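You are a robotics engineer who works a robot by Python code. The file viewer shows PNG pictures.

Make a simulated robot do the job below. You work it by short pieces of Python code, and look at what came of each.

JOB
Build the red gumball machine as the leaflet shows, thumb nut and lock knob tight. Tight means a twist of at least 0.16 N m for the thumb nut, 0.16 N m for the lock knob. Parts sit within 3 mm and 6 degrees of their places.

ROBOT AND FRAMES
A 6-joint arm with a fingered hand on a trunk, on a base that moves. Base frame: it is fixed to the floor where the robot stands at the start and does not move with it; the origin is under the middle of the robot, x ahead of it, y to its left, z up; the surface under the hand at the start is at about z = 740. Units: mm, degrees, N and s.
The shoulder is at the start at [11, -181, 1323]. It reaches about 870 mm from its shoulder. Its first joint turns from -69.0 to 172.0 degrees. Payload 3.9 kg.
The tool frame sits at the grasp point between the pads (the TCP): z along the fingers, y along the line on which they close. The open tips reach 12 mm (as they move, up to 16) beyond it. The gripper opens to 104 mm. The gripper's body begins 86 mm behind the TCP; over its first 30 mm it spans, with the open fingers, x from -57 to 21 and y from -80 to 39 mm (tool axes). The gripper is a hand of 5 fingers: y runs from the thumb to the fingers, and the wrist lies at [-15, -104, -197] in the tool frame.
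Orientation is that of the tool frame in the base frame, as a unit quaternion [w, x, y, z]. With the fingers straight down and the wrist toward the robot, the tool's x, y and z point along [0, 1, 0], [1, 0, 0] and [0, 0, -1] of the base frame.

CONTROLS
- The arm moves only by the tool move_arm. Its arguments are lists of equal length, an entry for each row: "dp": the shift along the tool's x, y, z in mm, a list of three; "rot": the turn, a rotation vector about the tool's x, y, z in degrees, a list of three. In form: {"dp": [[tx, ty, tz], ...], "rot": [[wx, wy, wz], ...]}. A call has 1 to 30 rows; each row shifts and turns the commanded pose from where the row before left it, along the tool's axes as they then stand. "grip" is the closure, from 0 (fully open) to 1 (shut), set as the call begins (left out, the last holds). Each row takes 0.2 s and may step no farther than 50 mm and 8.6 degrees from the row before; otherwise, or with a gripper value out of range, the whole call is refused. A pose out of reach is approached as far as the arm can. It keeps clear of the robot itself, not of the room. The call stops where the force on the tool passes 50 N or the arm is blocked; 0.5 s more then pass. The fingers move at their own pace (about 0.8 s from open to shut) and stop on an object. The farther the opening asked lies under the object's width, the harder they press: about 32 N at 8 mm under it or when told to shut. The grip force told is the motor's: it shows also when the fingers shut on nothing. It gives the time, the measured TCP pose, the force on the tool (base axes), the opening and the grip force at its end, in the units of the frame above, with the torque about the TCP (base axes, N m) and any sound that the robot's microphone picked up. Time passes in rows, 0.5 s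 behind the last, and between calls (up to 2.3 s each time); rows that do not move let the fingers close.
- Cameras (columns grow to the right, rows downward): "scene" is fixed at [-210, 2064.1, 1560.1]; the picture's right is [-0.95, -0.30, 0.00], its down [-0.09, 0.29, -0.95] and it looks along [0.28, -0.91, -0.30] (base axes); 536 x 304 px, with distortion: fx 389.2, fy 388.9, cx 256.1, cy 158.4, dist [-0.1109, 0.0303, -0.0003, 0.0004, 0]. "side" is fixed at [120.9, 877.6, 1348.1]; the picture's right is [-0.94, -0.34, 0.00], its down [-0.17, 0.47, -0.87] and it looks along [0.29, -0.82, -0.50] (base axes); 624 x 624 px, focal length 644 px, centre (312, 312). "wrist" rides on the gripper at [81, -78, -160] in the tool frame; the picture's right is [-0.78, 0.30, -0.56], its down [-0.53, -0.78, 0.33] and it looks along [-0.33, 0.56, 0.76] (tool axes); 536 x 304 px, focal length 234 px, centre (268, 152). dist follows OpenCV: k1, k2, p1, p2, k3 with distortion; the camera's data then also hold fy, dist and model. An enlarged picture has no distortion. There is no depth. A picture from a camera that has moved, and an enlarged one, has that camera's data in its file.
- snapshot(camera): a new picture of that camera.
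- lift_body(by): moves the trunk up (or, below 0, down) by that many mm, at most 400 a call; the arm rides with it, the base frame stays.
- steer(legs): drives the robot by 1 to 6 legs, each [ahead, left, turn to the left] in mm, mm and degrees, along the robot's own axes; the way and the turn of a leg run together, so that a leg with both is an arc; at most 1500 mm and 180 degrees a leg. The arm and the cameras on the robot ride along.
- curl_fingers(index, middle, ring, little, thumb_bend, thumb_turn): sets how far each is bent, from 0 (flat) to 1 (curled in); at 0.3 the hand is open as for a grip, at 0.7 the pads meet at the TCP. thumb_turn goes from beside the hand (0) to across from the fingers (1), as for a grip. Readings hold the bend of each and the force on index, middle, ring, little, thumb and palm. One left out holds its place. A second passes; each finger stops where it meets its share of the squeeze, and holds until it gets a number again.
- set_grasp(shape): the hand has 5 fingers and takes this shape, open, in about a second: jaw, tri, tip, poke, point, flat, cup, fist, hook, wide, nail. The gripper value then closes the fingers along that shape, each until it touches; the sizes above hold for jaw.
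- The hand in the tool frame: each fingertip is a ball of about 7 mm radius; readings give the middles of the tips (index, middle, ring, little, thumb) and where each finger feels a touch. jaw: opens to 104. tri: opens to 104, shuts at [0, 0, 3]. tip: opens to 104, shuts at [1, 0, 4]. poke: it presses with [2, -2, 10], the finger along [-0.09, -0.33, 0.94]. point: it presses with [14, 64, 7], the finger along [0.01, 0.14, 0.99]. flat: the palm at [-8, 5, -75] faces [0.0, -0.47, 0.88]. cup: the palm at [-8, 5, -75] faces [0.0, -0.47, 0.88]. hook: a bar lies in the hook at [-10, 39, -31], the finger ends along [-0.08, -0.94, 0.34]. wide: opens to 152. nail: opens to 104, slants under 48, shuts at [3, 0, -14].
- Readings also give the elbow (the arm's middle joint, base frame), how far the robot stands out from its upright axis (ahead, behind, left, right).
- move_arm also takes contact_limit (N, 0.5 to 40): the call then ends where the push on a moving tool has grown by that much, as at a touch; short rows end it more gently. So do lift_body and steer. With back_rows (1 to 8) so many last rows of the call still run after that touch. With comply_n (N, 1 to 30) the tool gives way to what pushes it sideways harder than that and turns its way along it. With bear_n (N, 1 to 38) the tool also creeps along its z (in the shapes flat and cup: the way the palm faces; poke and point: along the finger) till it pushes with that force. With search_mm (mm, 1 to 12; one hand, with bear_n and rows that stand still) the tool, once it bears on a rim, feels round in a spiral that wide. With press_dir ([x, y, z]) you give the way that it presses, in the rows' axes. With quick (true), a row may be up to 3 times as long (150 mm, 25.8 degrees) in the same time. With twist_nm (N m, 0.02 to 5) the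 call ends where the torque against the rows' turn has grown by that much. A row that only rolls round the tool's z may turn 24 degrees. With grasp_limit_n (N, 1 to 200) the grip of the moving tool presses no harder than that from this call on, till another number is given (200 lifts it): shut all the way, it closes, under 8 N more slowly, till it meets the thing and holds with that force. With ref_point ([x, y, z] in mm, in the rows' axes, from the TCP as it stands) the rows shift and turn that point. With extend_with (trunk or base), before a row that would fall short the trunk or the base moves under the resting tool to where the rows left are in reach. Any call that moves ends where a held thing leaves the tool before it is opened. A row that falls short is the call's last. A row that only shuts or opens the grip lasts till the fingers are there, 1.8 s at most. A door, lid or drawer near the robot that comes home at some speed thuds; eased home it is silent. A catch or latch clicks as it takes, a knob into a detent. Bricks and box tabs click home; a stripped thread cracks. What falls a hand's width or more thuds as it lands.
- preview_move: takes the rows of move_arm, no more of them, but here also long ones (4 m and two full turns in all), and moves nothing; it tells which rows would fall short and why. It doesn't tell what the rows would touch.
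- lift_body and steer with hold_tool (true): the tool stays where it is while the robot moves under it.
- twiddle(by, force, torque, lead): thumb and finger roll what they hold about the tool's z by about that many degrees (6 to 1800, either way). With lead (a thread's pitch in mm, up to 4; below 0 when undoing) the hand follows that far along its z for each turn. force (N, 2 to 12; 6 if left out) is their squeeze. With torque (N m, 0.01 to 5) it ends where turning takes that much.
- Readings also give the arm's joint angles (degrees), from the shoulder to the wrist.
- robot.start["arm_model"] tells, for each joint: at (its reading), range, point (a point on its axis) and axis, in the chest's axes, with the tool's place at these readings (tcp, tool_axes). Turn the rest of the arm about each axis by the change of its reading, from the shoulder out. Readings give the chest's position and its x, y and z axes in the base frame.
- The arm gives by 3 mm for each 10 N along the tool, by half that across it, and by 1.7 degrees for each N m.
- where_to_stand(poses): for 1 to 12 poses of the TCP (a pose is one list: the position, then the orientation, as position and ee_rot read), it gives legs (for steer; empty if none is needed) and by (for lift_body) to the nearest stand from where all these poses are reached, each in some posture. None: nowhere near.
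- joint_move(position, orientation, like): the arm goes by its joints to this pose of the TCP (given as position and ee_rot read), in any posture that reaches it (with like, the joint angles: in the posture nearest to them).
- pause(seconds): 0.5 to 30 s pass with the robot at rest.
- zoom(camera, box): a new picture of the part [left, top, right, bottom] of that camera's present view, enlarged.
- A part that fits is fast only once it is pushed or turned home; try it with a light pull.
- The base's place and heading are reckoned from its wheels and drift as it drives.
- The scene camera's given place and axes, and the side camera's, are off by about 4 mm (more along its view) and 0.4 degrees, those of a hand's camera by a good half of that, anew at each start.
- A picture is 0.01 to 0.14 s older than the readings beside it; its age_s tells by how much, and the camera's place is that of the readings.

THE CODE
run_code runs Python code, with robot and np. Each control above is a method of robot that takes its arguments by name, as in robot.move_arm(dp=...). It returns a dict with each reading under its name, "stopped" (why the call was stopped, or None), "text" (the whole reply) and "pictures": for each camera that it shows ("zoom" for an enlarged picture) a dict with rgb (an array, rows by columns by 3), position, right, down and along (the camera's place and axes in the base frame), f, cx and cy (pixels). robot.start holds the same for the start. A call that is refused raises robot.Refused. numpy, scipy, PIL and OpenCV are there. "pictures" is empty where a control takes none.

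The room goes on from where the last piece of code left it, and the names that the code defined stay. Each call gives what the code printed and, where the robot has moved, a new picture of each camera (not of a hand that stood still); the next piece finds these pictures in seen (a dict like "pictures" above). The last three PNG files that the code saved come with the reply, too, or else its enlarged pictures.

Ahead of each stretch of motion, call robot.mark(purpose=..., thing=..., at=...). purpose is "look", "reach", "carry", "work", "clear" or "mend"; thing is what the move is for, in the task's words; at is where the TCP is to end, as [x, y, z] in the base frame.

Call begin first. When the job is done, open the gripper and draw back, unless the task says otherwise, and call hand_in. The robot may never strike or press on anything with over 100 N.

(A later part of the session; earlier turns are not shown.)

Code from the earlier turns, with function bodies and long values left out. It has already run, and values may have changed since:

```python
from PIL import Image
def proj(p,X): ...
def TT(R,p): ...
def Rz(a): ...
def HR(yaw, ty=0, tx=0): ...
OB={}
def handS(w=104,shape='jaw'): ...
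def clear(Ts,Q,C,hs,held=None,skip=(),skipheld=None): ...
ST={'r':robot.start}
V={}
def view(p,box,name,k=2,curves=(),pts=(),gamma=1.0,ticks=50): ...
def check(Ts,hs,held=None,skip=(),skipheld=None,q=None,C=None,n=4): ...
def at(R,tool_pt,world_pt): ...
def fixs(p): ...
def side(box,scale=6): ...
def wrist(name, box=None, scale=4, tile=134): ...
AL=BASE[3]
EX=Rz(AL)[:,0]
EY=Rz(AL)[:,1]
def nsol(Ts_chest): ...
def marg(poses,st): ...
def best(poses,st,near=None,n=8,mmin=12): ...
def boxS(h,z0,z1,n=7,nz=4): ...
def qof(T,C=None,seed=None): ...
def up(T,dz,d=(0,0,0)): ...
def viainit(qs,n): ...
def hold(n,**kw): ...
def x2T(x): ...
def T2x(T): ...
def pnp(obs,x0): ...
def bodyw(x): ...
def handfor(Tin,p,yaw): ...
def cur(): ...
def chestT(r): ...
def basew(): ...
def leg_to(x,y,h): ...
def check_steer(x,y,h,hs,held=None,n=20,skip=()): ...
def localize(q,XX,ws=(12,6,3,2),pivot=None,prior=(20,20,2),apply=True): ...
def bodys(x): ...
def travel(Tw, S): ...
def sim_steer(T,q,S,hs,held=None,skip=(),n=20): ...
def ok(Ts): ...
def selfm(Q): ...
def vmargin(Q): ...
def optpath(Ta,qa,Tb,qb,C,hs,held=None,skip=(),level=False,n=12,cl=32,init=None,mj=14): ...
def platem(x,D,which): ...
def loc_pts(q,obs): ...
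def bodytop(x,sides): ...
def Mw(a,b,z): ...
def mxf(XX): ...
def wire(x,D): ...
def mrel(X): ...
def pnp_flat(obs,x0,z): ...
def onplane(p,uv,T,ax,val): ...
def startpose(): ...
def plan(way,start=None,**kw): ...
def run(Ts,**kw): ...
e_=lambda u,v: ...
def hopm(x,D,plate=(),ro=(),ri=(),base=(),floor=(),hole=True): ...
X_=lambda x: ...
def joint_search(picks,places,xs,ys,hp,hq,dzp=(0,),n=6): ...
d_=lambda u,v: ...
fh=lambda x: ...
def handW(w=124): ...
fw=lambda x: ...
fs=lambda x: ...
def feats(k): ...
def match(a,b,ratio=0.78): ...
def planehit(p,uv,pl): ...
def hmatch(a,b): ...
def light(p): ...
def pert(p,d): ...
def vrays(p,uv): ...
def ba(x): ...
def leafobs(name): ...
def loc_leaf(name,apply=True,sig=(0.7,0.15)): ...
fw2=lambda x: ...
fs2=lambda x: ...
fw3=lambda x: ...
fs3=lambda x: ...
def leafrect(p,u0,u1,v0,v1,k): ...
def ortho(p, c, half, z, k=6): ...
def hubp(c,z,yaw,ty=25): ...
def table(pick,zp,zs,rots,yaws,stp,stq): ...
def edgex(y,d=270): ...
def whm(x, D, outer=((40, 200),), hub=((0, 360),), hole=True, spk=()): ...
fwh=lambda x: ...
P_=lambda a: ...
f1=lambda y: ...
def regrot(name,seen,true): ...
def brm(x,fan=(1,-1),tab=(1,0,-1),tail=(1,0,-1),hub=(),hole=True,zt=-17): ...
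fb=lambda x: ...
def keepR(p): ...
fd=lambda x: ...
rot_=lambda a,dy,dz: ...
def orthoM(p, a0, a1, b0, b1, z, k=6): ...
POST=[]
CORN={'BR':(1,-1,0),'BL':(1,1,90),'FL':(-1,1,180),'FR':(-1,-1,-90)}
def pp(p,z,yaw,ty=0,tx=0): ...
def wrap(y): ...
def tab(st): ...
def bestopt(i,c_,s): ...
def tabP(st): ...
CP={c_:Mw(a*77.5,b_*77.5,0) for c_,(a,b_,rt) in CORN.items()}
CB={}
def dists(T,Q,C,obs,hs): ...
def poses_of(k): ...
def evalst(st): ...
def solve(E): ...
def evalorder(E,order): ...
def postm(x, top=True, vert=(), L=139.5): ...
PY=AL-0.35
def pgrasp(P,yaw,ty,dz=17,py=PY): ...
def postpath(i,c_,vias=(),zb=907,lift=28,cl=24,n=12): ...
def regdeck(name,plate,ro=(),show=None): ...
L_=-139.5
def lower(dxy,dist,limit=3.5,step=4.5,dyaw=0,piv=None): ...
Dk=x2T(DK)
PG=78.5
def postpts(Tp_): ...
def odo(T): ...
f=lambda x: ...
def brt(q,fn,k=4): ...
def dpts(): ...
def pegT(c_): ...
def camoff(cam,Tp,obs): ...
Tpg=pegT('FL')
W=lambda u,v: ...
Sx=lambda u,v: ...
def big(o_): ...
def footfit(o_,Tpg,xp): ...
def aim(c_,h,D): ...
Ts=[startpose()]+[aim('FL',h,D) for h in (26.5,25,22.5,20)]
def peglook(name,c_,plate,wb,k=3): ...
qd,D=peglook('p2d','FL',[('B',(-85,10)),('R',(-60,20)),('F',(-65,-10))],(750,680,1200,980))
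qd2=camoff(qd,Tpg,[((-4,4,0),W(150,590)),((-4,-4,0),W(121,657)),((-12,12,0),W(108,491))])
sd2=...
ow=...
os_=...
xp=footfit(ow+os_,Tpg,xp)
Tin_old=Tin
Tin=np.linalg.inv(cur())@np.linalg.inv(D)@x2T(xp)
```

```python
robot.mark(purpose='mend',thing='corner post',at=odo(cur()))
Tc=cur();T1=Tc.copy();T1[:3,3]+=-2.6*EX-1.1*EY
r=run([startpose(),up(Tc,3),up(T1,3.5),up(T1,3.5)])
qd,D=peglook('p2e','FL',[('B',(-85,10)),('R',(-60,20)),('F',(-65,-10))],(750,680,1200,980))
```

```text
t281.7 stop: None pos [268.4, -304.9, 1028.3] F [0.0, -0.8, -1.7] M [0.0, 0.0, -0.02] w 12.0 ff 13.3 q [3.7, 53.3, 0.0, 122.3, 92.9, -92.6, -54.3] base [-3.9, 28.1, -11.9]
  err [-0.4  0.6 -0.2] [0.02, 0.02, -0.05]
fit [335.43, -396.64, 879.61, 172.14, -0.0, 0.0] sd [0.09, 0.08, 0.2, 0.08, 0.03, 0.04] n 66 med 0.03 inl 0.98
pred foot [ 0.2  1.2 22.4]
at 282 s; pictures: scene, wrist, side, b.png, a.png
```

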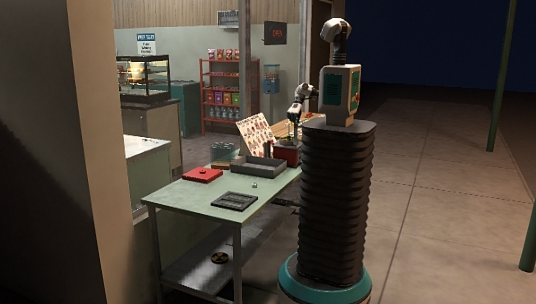

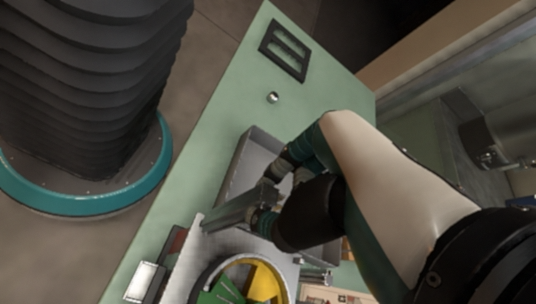

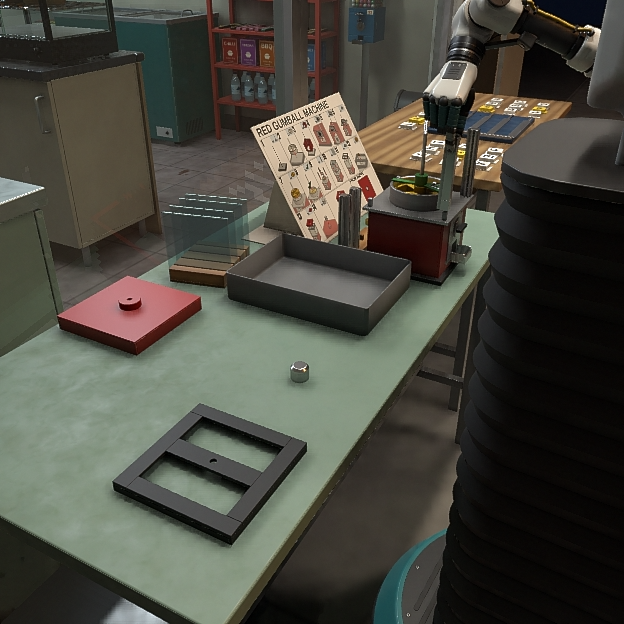

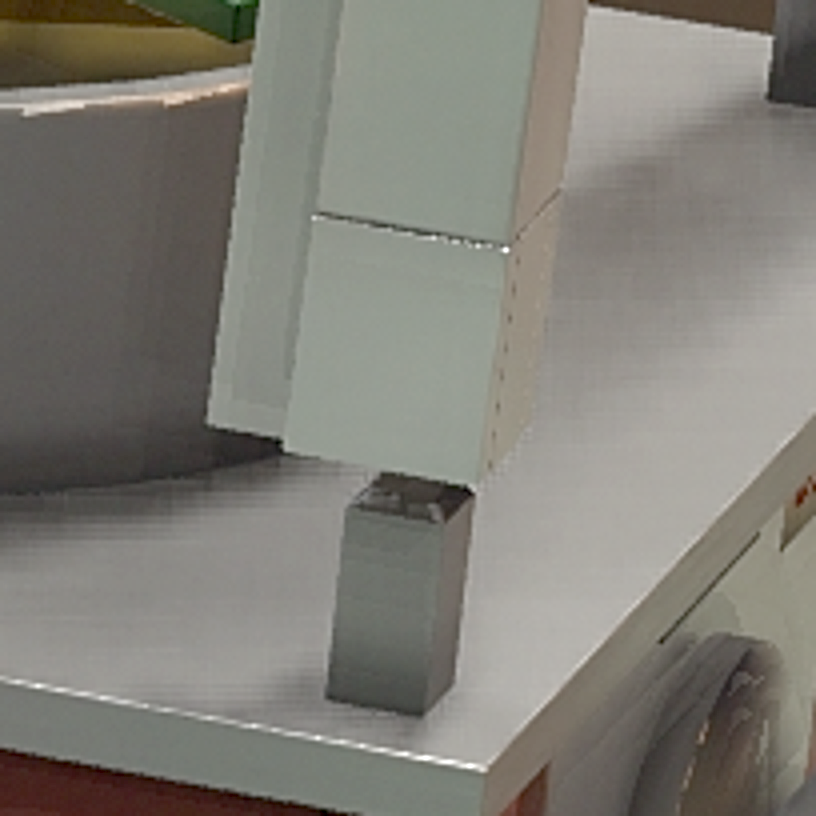

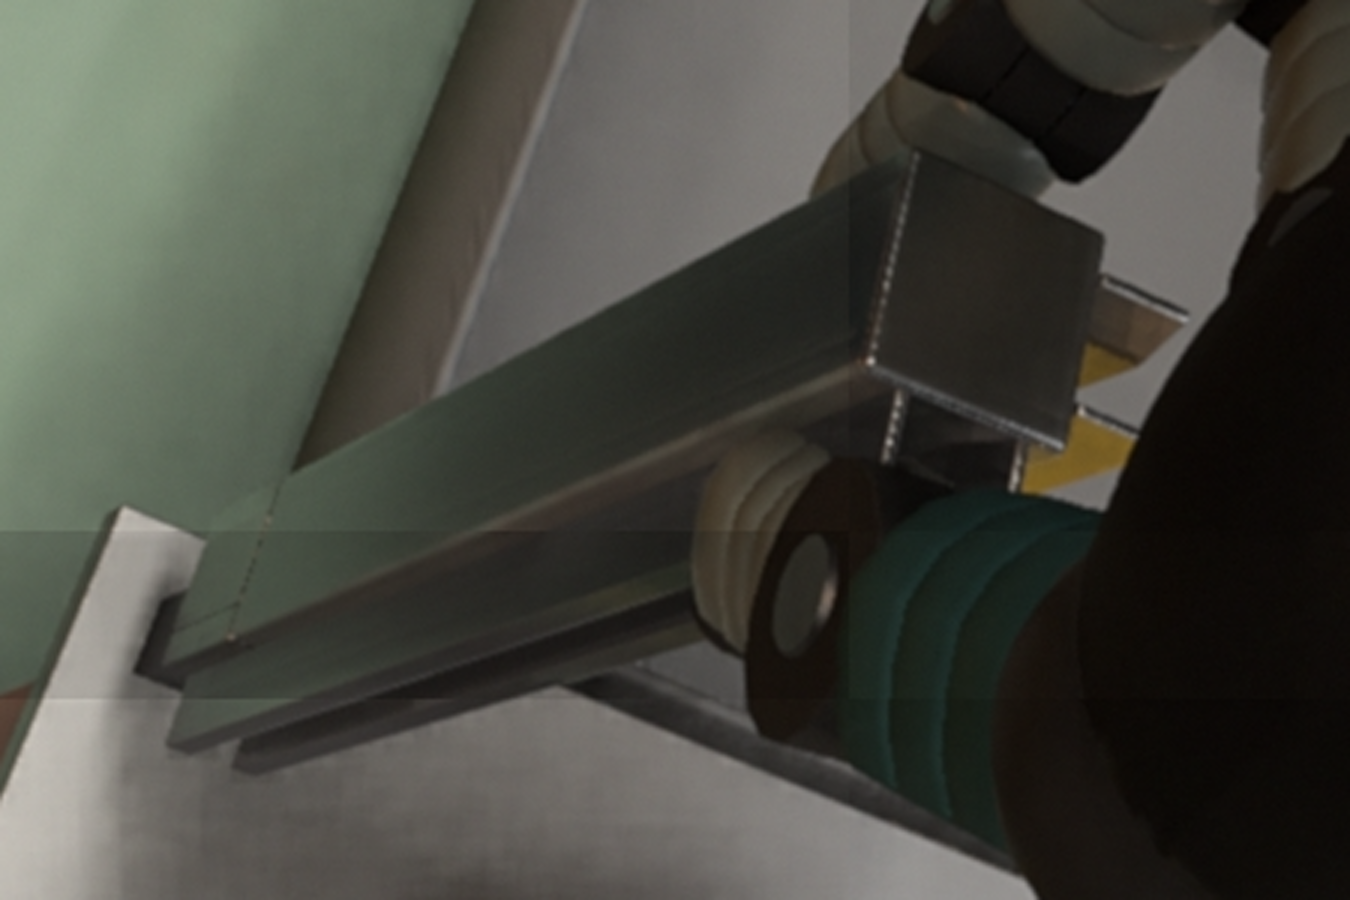

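```python
qd2=camoff(qd,Tpg,[((-4,4,0),W(164,603)),((-4,-4,0),W(135,671)),((-12,12,0),W(121,506))])
sd2=camoff(V['p2es'],Tpg,[((4,4,0),Sx(327,697)),((-4,4,0),Sx(422,716)),((-4,-4,0),Sx(454,681)),((-12,12,0),Sx(487,770))])
ow=[(qd2,X_,uv_) for _,X_,uv_ in ow]
os_=[(sd2,X_,Sx(*uv_)) for X_,uv_ in [((-7.5,-7.5,L_),(283,451)),((7.5,-7.5,L_),(481,484)),((-14.7,-5.2,L_),(206,426)),((7.5,7.5,L_),(534,416))]]
xp=footfit(ow+os_,Tpg,xp)
Tin=np.linalg.inv(cur())@np.linalg.inv(D)@x2T(xp)
print((startpose()-cur())[:3,3])
```

```text
off [[1.6, 2.4], [1.6, 1.0], [-0.0, 2.7]]
off [[-0.5, -4.5], [-0.9, -4.2], [-0.6, -4.7], [-1.3, -3.5]]
pnp [267.43, -305.34, 1042.09, 174.18, -0.47, -0.96] 1.4
foot [ 0.4  1.1 22. ] top [ -2.1   2.  161.5]
[[0.3, -1.0], [0.5, -0.3], [0.8, 0.5], [-1.2, 0.6], [0.1, -0.5], [-0.2, -0.1], [-0.7, 0.2], [1.4, 0.7], [-0.1, -0.0], [-0.3, 0.5], [1.1, -0.3], [0.0, 0.8]]
[ 0.1 -0.2  0.1]
at 282 s; pictures: none, as the robot has not moved
```

```python
Tc=cur();T1=at(Rz(-2.0)@Tc[:3,:3],Tin[:3,3],(Tc@Tin)[:3,3]);T1[:3,3]+=-0.4*EX-2.2*EY
T2=T1.copy();T2[:3,3]+=2.0*EX-1.0*EY
Ts=[startpose()]+[up(T1,-d) for d in (0,1.5,3,5,7.5)]+[up(T2,-d) for d in (12,16,20,23.5)]
robot.mark(purpose='carry',thing='corner post',at=odo(up(T2,-22)))
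r=run(Ts,contact_limit=5.5);print('went down',Tc[2,3]-cur()[2,3],r['finger forces'])
qd,D=peglook('p2f','FL',[('B',(-85,10)),('R',(-60,20)),('F',(-65,-10))],(750,680,1200,980))
```

```text
t283.9 stop: None pos [270.7, -308.6, 1007.0] F [0.4, 0.2, 0.9] M [0.05, 0.04, 0.04] w 12.1 ff 13.8 q [1.8, 51.2, 0.0, 120.3, 89.8, -91.6, -56.1] base [-3.9, 28.1, -11.9]
  err [ 0.6 -0.1  2. ] [0.18, 0.09, 0.31]
went down 21.530265740234086 [12.9, 0.0, 0.1, 0.0, 34.3, 0.1]
fit [336.21, -398.3, 880.14, 172.2, -0.0, 0.01] sd [0.1, 0.2, 0.2, 0.08, 0.04, 0.04] n 60 med 0.10 inl 0.90
pred foot [ 1.4 -0.1 -0.1]
at 284 s; pictures: scene, wrist, side, b.png, a.png
```

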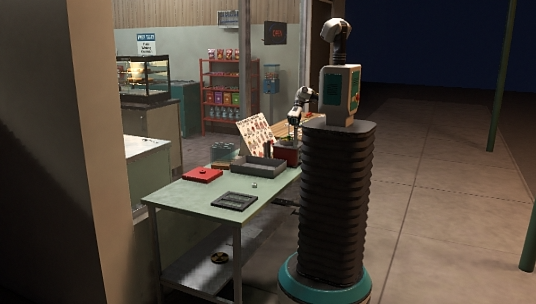

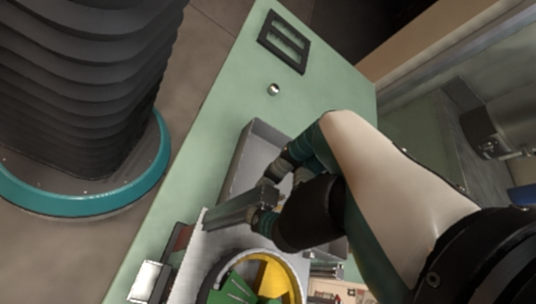

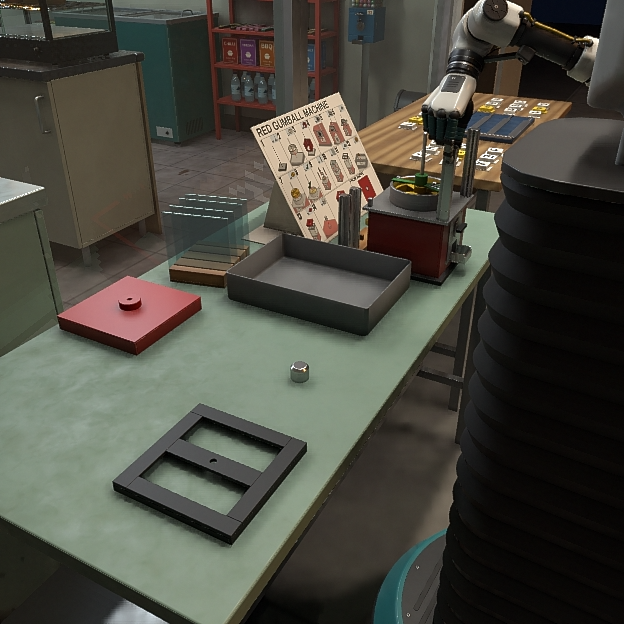

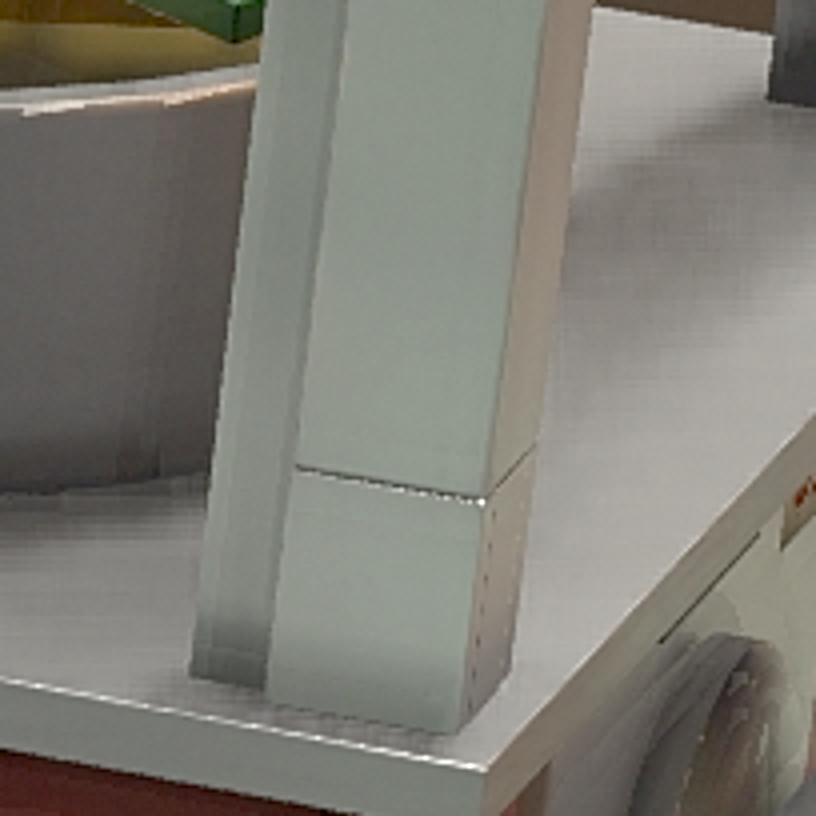

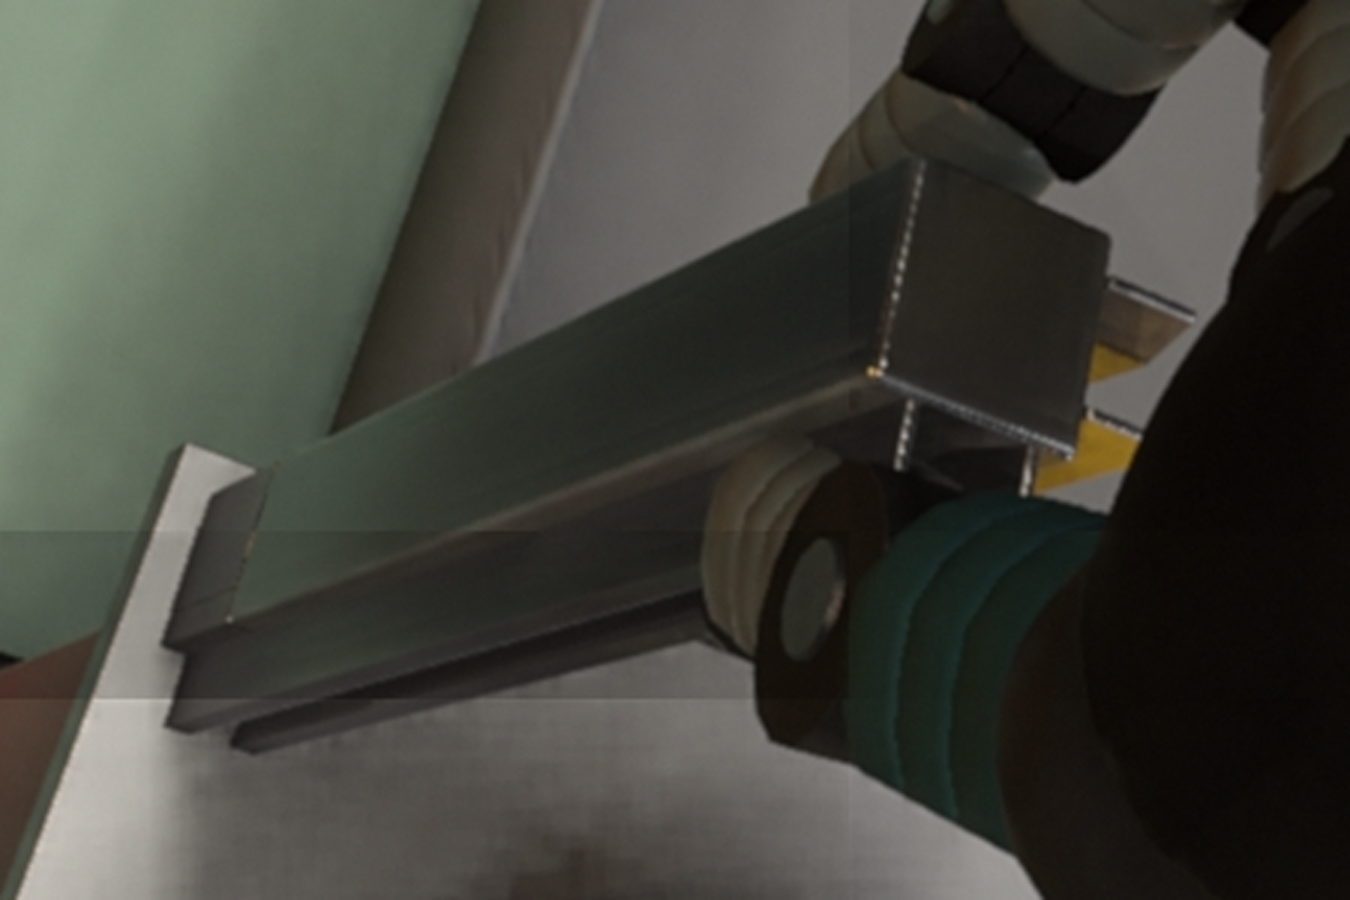

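```python
OB['pFL']=CB['FL']
C=chestT(ST['r']);HS=handS(42,'tip')
def evalpost(i,c_,yaw,ty,tx=0):
    P=np.array([*POST[i][:2],891.3]);Tg=pgrasp(P,yaw,ty)
    Ti=np.linalg.inv(Tg)@TT(Rz(PY),P);Tp=handfor(Ti,[*CP[c_][:2],1020.1],AL+CORN[c_][2])
    out=[]
    for Ts,sk in (([Tg,up(Tg,30)],('post%d'%i,)),([Tp,up(Tp,30)],())):
        Q,m=nsol(np.linalg.inv(C)[None]@np.array(Ts));out.append((round(m.min()),clear(Ts,Q,C,HS,None,sk)[0][:2]))
    return out
for i,c_ in ((1,'BR'),(1,'BL'),(0,'BR'),(0,'BL')):
    for yaw in (-98,-8,82,172):
        for ty in (-30,-15,0,15,30):
            o=evalpost(i,c_,yaw,ty)
            if min(o[0][0],o[1][0])>=5: print(i,c_,yaw,ty,o)
```

```text
1 BR -98 0 [(22, (4.8, 'h:post0')), (9, (31.1, 'a:pFL'))]
1 BR -98 15 [(22, (-4.4, 'h:dring2')), (16, (22.5, 'h:rod'))]
1 BR -98 30 [(23, (-12.7, 'h:dring2')), (27, (0.9, 'h:rod'))]
1 BR -8 -30 [(24, (14.2, 'h:deck')), (34, (18.3, 'h:rod'))]
1 BR -8 -15 [(30, (6.1, 'a:pFL')), (33, (45.2, 'h:rod'))]
1 BR -8 0 [(37, (-14.0, 'h:rod')), (38, (63.8, 'h:rod'))]
1 BR -8 15 [(44, (-28.3, 'a:rod')), (36, (80.5, 'h:rod'))]
1 BR -8 30 [(41, (-11.1, 'a:rod')), (33, (80.8, 'h:rod'))]
1 BR 82 -30 [(33, (-17.1, 'a:rod')), (28, (34.6, 'h:rod'))]
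1 BR 82 -15 [(19, (-3.0, 'a:rod')), (9, (45.9, 'h:rod'))]
1 BL -98 0 [(22, (4.8, 'h:post0')), (20, (44.2, 'h:rod'))]
1 BL -98 15 [(22, (-4.4, 'h:dring2')), (28, (22.7, 'h:rod'))]
1 BL -98 30 [(23, (-12.7, 'h:dring2')), (35, (1.0, 'h:rod'))]
1 BL -8 -30 [(24, (14.2, 'h:deck')), (28, (18.4, 'h:rod'))]
1 BL -8 -15 [(30, (6.1, 'a:pFL')), (9, (45.4, 'h:rod'))]
0 BR -98 0 [(17, (0.9, 'h:post1')), (9, (31.1, 'a:pFL'))]
0 BR -98 15 [(11, (-3.8, 'h:peg0')), (16, (22.5, 'h:rod'))]
0 BR -98 30 [(8, (-10.9, 'h:deck')), (27, (0.9, 'h:rod'))]
0 BR -8 -30 [(11, (14.5, 'h:deck')), (34, (18.3, 'h:rod'))]
0 BR -8 -15 [(23, (14.7, 'h:deck')), (33, (45.2, 'h:rod'))]
0 BR -8 0 [(30, (9.8, 'h:post1')), (38, (63.8, 'h:rod'))]
0 BR -8 15 [(38, (-13.8, 'h:rod')), (36, (80.5, 'h:rod'))]
0 BR -8 30 [(44, (-31.0, 'a:rod')), (33, (80.8, 'h:rod'))]
0 BR 82 -30 [(33, (-21.2, 'a:rod')), (28, (34.6, 'h:rod'))]
0 BR 82 -15 [(22, (-5.0, 'h:rod')), (9, (45.9, 'h:rod'))]
0 BL -98 0 [(17, (0.9, 'h:post1')), (20, (44.2, 'h:rod'))]
0 BL -98 15 [(11, (-3.8, 'h:peg0')), (28, (22.7, 'h:rod'))]
0 BL -98 30 [(8, (-10.9, 'h:deck')), (35, (1.0, 'h:rod'))]
0 BL -8 -30 [(11, (14.5, 'h:deck')), (28, (18.4, 'h:rod'))]
0 BL -8 -15 [(23, (14.7, 'h:deck')), (9, (45.4, 'h:rod'))]
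at 284 s; pictures: none, as the robot has not moved
```

```python
for ty in (-20,-24,-27,-30): print(ty,evalpost(1,'BR',-8,ty))
OB['pBR']=CB['BR'];sv1=OB.pop('post1')
for yaw,ty in ((-8,-22),(-8,-26),(-8,-30),(-98,0),(-98,5)): print(yaw,ty,evalpost(0,'BL',yaw,ty))
OB.pop('pBR');OB['post1']=sv1
Tg=pgrasp(np.array([*POST[1][:2],891.3]),-8,-26);Tpre=up(Tg,27)
def reachpath(Tpre,lift=34,vias=(),HS=handS(42,'tip'),cl=24,n=12,vmax=36):
    Ta=up(cur(),lift);C=chestT(ST['r']);qa=qof(Ta,seed=np.array(ST['r']['joint angles']));qb=qof(Tpre)
    way=optpath(Ta,qa,Tpre,qb,C,HS,n=n,cl=cl,mj=10,init=viainit([qa]+[qof(T) for T in vias]+[qb],n))
    Ts=plan([Ta]+way,vmax=vmax,wmax=7.5)
    Q=check(Ts,HS,n=6);print(vmargin(Q).round());print([np.r_[mrel(T[:3,3])].round().tolist() for T in Ts]);return Ta,way,Ts
Ta,way,Ts=reachpath(Tpre,vias=[TT(HR(40,-15),Mw(40,130,1050))])
```

```text
-20 [(28, (14.4, 'h:deck')), (33, (36.0, 'h:rod'))]
-24 [(26, (14.4, 'h:deck')), (33, (28.7, 'h:rod'))]
-27 [(25, (14.3, 'h:deck')), (34, (23.4, 'h:rod'))]
-30 [(24, (14.2, 'h:deck')), (34, (18.3, 'h:rod'))]
-8 -22 [(18, (14.6, 'h:deck')), (17, (32.5, 'h:rod'))]
-8 -26 [(14, (14.5, 'h:deck')), (22, (25.3, 'h:rod'))]
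-8 -30 [(11, (14.5, 'h:deck')), (28, (18.4, 'h:rod'))]
-98 0 [(17, (11.1, 'h:peg0')), (20, (44.2, 'h:rod'))]
-98 5 [(15, (5.9, 'h:peg0')), (22, (36.3, 'h:rod'))]
rows 14 ikerr 0.0 margin 19 maxstep 11 min|q6| 59 qend [ 19.   2.  79. -19. -59.  -9.] [(4.8, 'h:pFL', 0), (11.6, 'h:post1', 14), (24.2, 'h:deck', 14), (25.2, 'h:brushp', 12), (26.1, 'h:dring2', 13), (31.7, 'h:dring', 12)]
[24. 23. 22. 22. 20. 19. 19. 20. 23. 27. 32. 30. 28. 26. 25.]
[[-78.0, 78.0, 1006.0], [-74.0, 78.0, 1022.0], [-51.0, 76.0, 1040.0], [-27.0, 75.0, 1040.0], [-7.0, 76.0, 1035.0], [11.0, 77.0, 1027.0], [26.0, 76.0, 1019.0], [41.0, 74.0, 1009.0], [56.0, 69.0, 998.0], [70.0, 63.0, 985.0], [86.0, 55.0, 971.0], [101.0, 45.0, 954.0], [117.0, 35.0, 936.0], [132.0, 24.0, 915.0], [140.0, 18.0, 904.0]]
at 284 s; pictures: none, as the robot has not moved
```

```python
robot.mark(purpose='clear',thing='corner post',at=odo(Ta))
r=hold(2,grip=0.62,grasp_limit_n=14);print(r['finger forces'],r['fingertips'])
if max(r['finger forces'])<1.5 and r['width']>25:
    Ta=up(cur(),34);Ts=plan([Ta]+way,vmax=36,wmax=7.5)
    robot.mark(purpose='reach',thing='corner post',at=odo(Tg))
    if ok(Ts): r=run(Ts)
    q=wrist('p1a')
    x0=np.r_[POST[1][:2],891.3,PY,0,0]
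    view(q,(700,500,1400,1100),'a.png',k=1.6,pts=np.vstack([postm(np.r_[POST[i][:2],891.3,PY,0,0])[0] for i in (0,1)]))
```

```text
t285.4 stop: None pos [270.3, -305.5, 1006.4] F [1.6, 6.8, 0.8] M [-0.02, 0.0, -0.02] w 41.8 ff 0.1 q [1.6, 51.2, 0.0, 120.6, 89.8, -91.3, -56.1] base [-3.9, 28.2, -11.9]
[0.0, 0.0, 0.1, 0.0, 28.4, 0.1] [[-0.5, 27.1, 4.0], [-9.5, -3.8, -48.4], [-25.0, -7.2, -56.3], [-35.4, -8.0, -61.4], [0.3, -28.7, 2.0]]
at 285 s; pictures: scene, wrist, side
```

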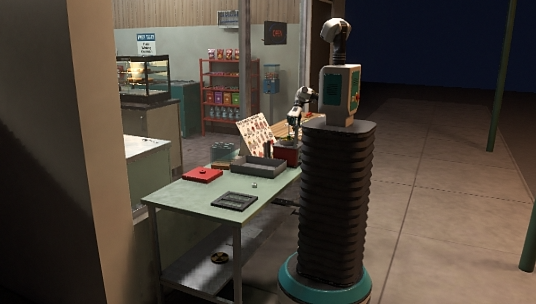

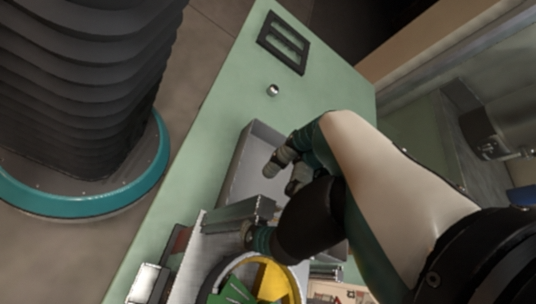

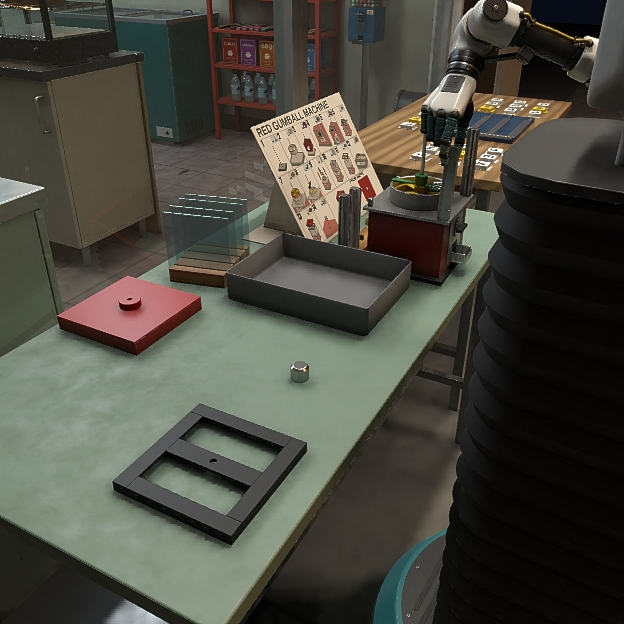

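```python
q=wrist('p2g');view(q,(750,680,1250,1080),'a.png',k=2.6,pts=dpts())
V['p2gs']=side([355,120,495,290],scale=6)
Image.fromarray(V['p2gs']['rgb']).point(lambda v:min(255,int((v/255)**0.7*280))).save('b.png')
print(ST['r']['text'][:900])
```

```text
time_s: 285.4
position: [270.3, -305.5, 1006.4]
ee_rot: [-0.01, 0.12, 0.993, 0.009]
force: [1.6, 6.8, 0.8]
mean force: [0.39, 3.04, -0.09]
moment: [-0.02, 0.0, -0.02]
width: 41.8
finger_force: 0.1
shape: tip
bend: [0.54, 0.93, 0.95, 0.96, 0.52, 1.0]
finger forces: [0.0, 0.0, 0.1, 0.0, 28.4, 0.1]
fingertips: [[-0.5, 27.1, 4.0], [-9.5, -3.8, -48.4], [-25.0, -7.2, -56.3], [-35.4, -8.0, -61.4], [0.3, -28.7, 2.0]]
touch: [-, -, -, -, [0.1, -27.9, 2.1]]
joint angles: [1.6, 51.2, 0.0, 120.6, 89.8, -91.3, -56.1]
elbow: [-44.9, -411.9, 1145.3]
joints allow a turn about the tool's z of: [110.0, -20.0]
trunk travel left (down, up): [-454.0, 3.0]
robot x, y, heading: [-3.9, 28.2, -11.9]
stands out: [401.0, 319.0, 285.0, 519.0]
chest position: [-32.8, 34.6, 1352.7]
chest axes: [[0.9787, -0.2054, -0.0001], [0.2054, 0.9787, 0.0007], [0.0, -0.0007, 1.0]]
stops so far: 1, the hardest at 56 N
at 285 s; pictures: a.png, b.png
```

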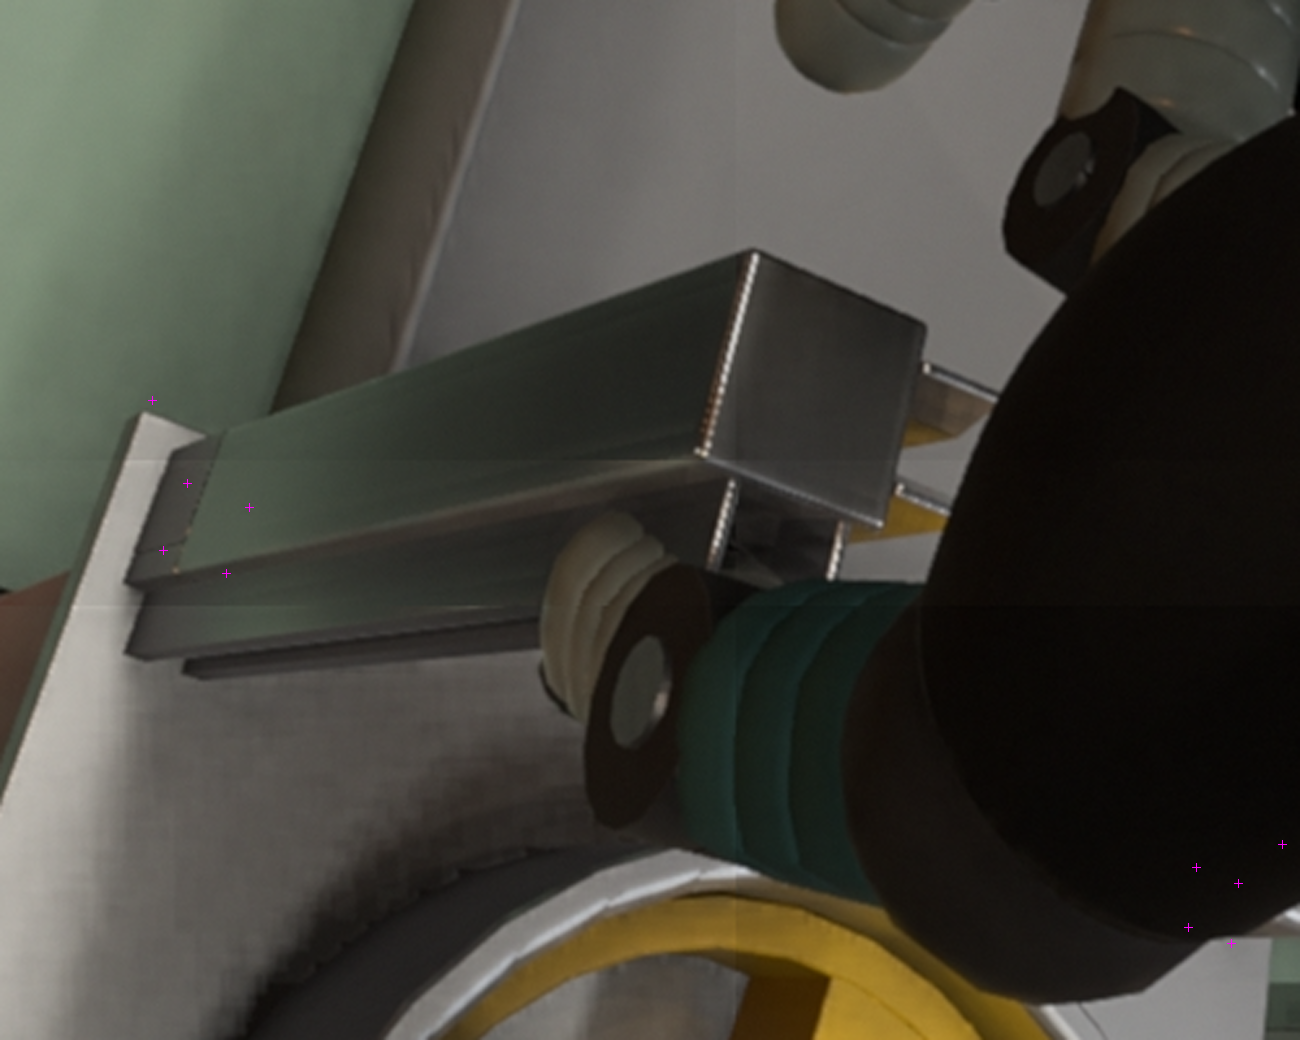

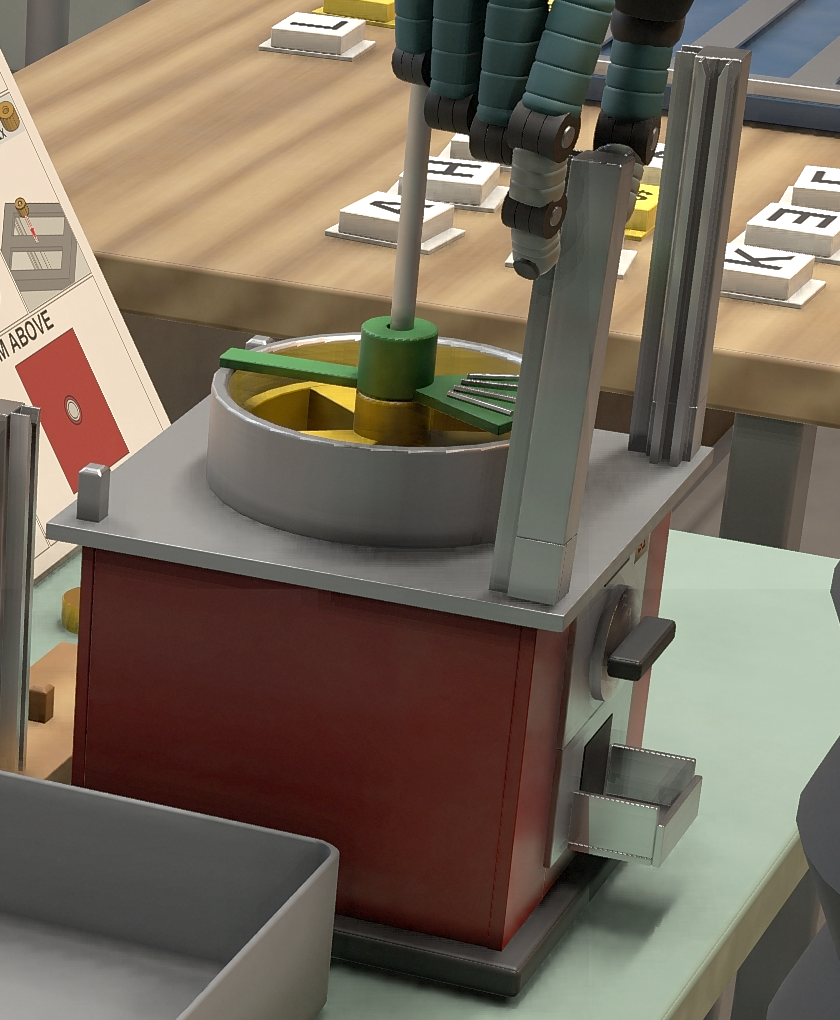

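```python
robot.mark(purpose='mend',thing='corner post',at=odo(cur()))
Tc=cur();th_=np.array([0.3,-28.5,2.0]);Pth=(Tc@np.r_[th_,1])[:3]
Ts=[startpose()]+[at(Rz(-a_)@Tc[:3,:3],th_,Pth+EY*min(1,a_/10)*1.5) for a_ in (5,10,15,20)]
check(Ts,handS(42,'tip'),skip=('pFL',))
if ok(Ts): r=run(Ts,contact_limit=9);print(r['finger forces'],r['fingertips'])
q=wrist('p2h');view(q,(750,680,1250,1080),'a.png',k=2.6,pts=dpts())
```

```text
rows 4 ikerr 0.0 margin 18 maxstep 5 min|q6| 72 qend [ -7.  59. 126.  84. -72. -38.] [(42.9, 'h:rod', 4), (85.4, 'h:dring', 4), (86.0, 'h:brushp', 0), (90.2, 'h:dring2', 0)]
t286.8 stop: None pos [279.2, -310.4, 1005.3] F [1.1, -0.9, 0.1] M [0.0, 0.03, -0.03] w 51.0 ff 0.1 q [-7.1, 59.1, 0.0, 125.9, 83.8, -71.9, -38.2] base [-3.9, 28.1, -11.9]
  err [-0.9 -2.6 -2.1] [-0.36, 0.01, 0.02]
[0.0, 0.0, 0.0, 0.0, 0.1, 0.0] [[-0.5, 27.1, 4.0], [-9.5, -3.8, -48.4], [-24.0, -6.5, -55.5], [-35.4, -8.0, -61.4], [-0.7, -39.4, 3.2]]
at 288 s; pictures: scene, wrist, side, a.png
```

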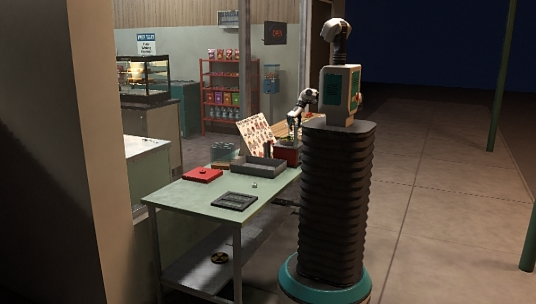

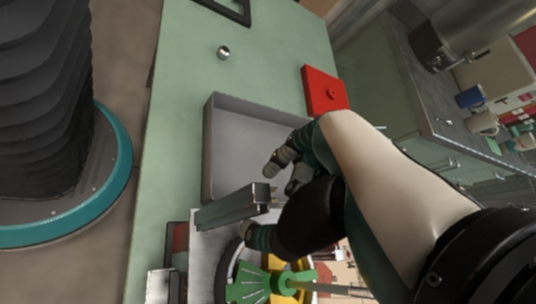

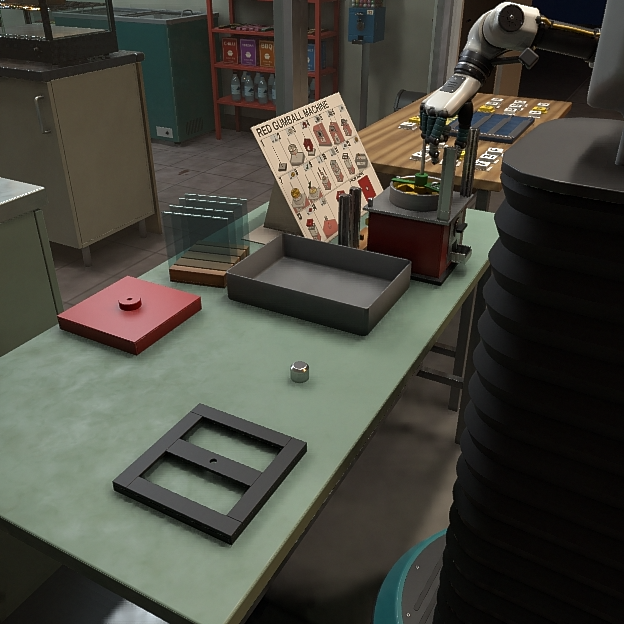

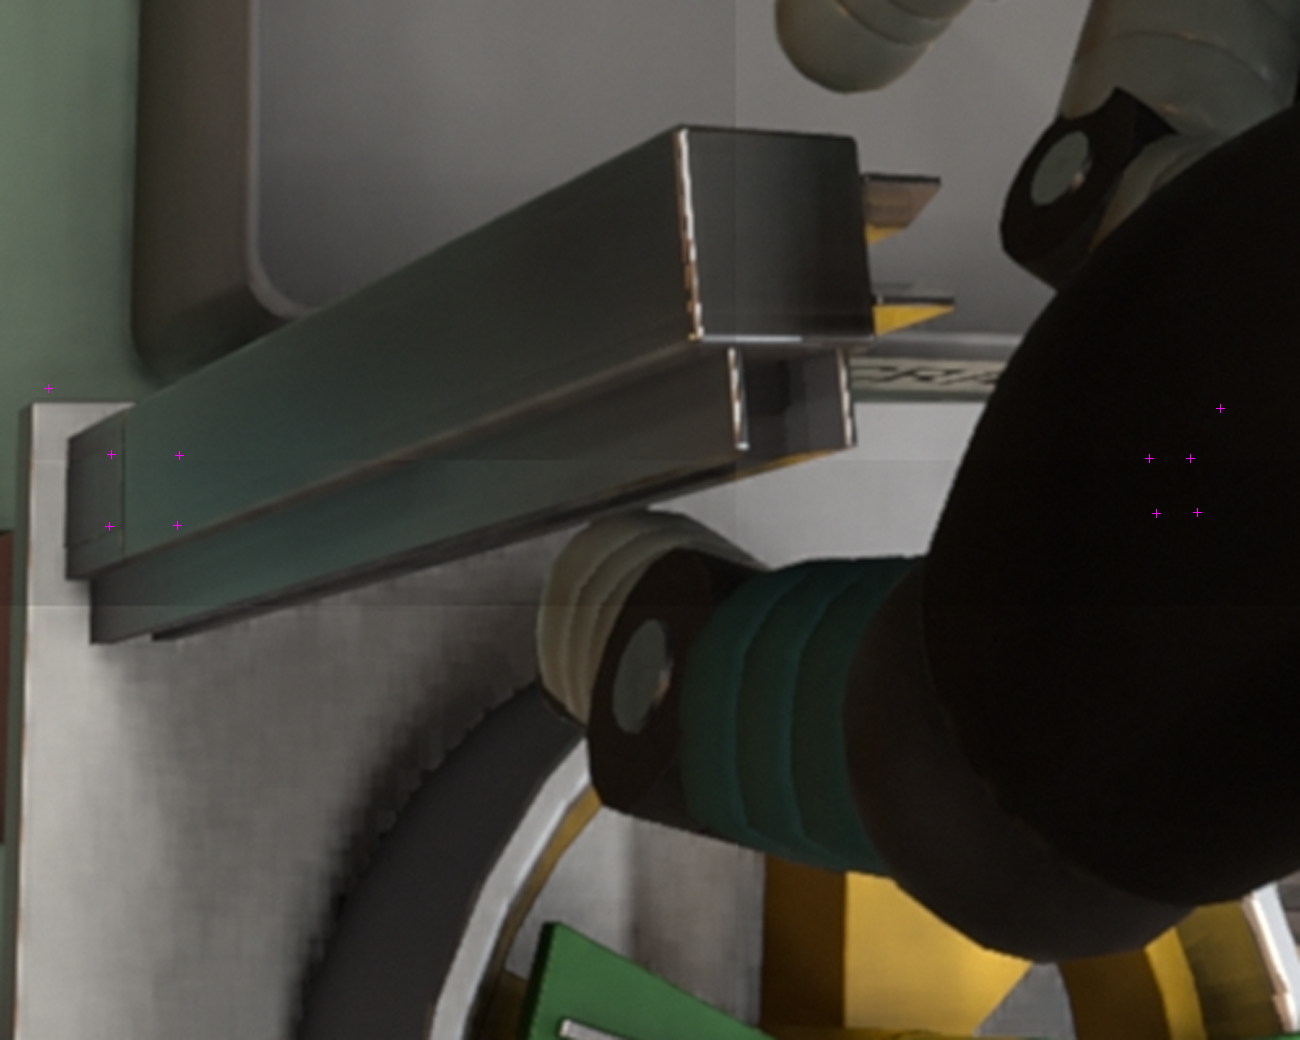

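```python
qd,D=regdeck('p2h',[('B',(-85,0)),('R',(-10,50))],show='a.png');print(T2x(D).round(2))
W=lambda u,v:(750+u/2.6,680+v/2.6)
ow=[(qd,X_,W(*uv_)) for X_,uv_ in [((7.5,-7.5,0),(678,126)),((-7.5,-7.5,0),(856,138)),((-7.5,7.5,0),(876,338)),((7.5,7.5,0),(692,342)),((7.5,-7.5,L_),(68,438)),((7.5,7.5,L_),(65,578)),((5.2,14.7,L_),(91,643))]]
xp=footfit(ow,Tpg,xp)
Ta,way,Ts=reachpath(Tpre,vias=[TT(HR(30,-15),Mw(40,130,1050))],HS=handS(50,'tip'))
```

```text
fit [335.43, -397.13, 880.6, 172.84, -0.0, 0.0] sd [0.13, 0.15, 0.21, 0.12, 0.04, 0.03] n 43 med 0.31 inl 0.91
[ 6.2  5.6  0.  -0.8  0.  -0. ]
pnp [270.95, -307.09, 1019.12, 172.56, -0.05, 0.27] 1.4
foot [ 1.   0.5 -1. ] top [  1.6   0.7 138.5]
[[-0.2, -0.2], [-0.8, -0.6], [-0.1, 1.4], [1.0, -0.6], [0.0, -0.6], [0.4, 1.1], [-0.3, -0.5]]
rows 11 ikerr 0.0 margin 18 maxstep 13 min|q6| 59 qend [ 20.   2.  79. -19. -59.  -9.] [(4.7, 'h:pFL', 0), (14.9, 'h:post1', 11), (21.5, 'h:deck', 11), (22.4, 'h:brushp', 9), (22.7, 'h:rod', 7), (23.3, 'h:dring2', 10)]
[19. 18. 18. 20. 22. 25. 29. 33. 31. 28. 26. 25.]
[[-69.0, 78.0, 1005.0], [-63.0, 76.0, 1022.0], [-36.0, 69.0, 1036.0], [-8.0, 64.0, 1031.0], [16.0, 62.0, 1020.0], [38.0, 60.0, 1007.0], [58.0, 56.0, 992.0], [78.0, 52.0, 976.0], [97.0, 45.0, 958.0], [115.0, 36.0, 938.0], [132.0, 25.0, 916.0], [140.0, 18.0, 904.0]]
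at 288 s; pictures: a.png
```

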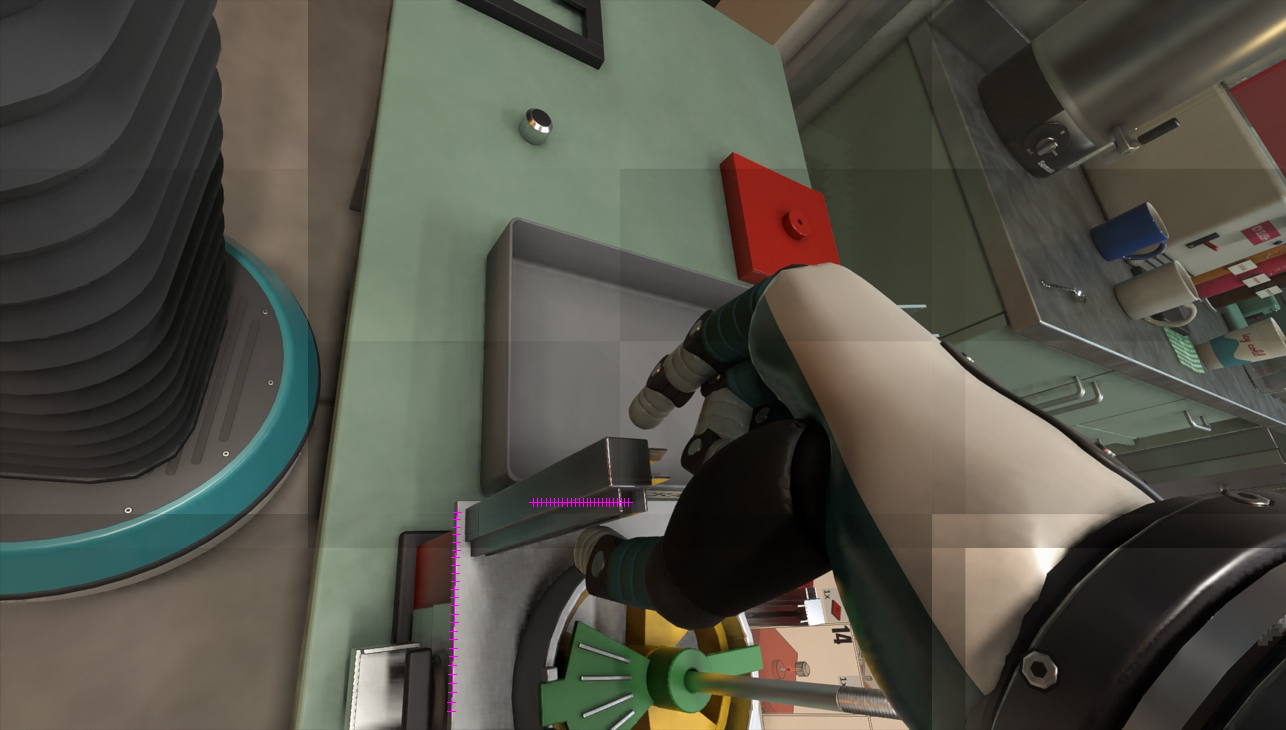

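```python
robot.mark(purpose='reach',thing='corner post',at=odo(Tg))
Ts=plan([Ta]+way,vmax=34,wmax=7.5)
if ok(Ts): r=run(Ts)
print(r['fingertips'])
q=wrist('p1a')
x0=np.r_[POST[1][:2],891.3,PY,0,0]
view(q,(700,500,1400,1100),'a.png',k=1.6,pts=np.vstack([postm(np.r_[POST[i][:2],891.3,PY,0,0])[0] for i in (0,1)]))
```

```text
t290.9 stop: None pos [475.9, -400.7, 905.4] F [-0.5, 0.1, -0.3] M [-0.01, -0.04, 0.01] w 40.0 ff 0.1 q [19.3, 2.3, 0.0, 79.7, -19.1, -59.8, -8.4] base [-3.9, 28.2, -11.9]
  err [-1.2 -2.1  1.1] [-0.1, 0.1, -0.29]
[[-0.5, 27.1, 4.0], [-9.5, -3.8, -48.4], [-24.0, -6.5, -55.5], [-35.4, -8.0, -61.4], [0.1, -28.0, 3.1]]
at 291 s; pictures: scene, wrist, side, a.png
```

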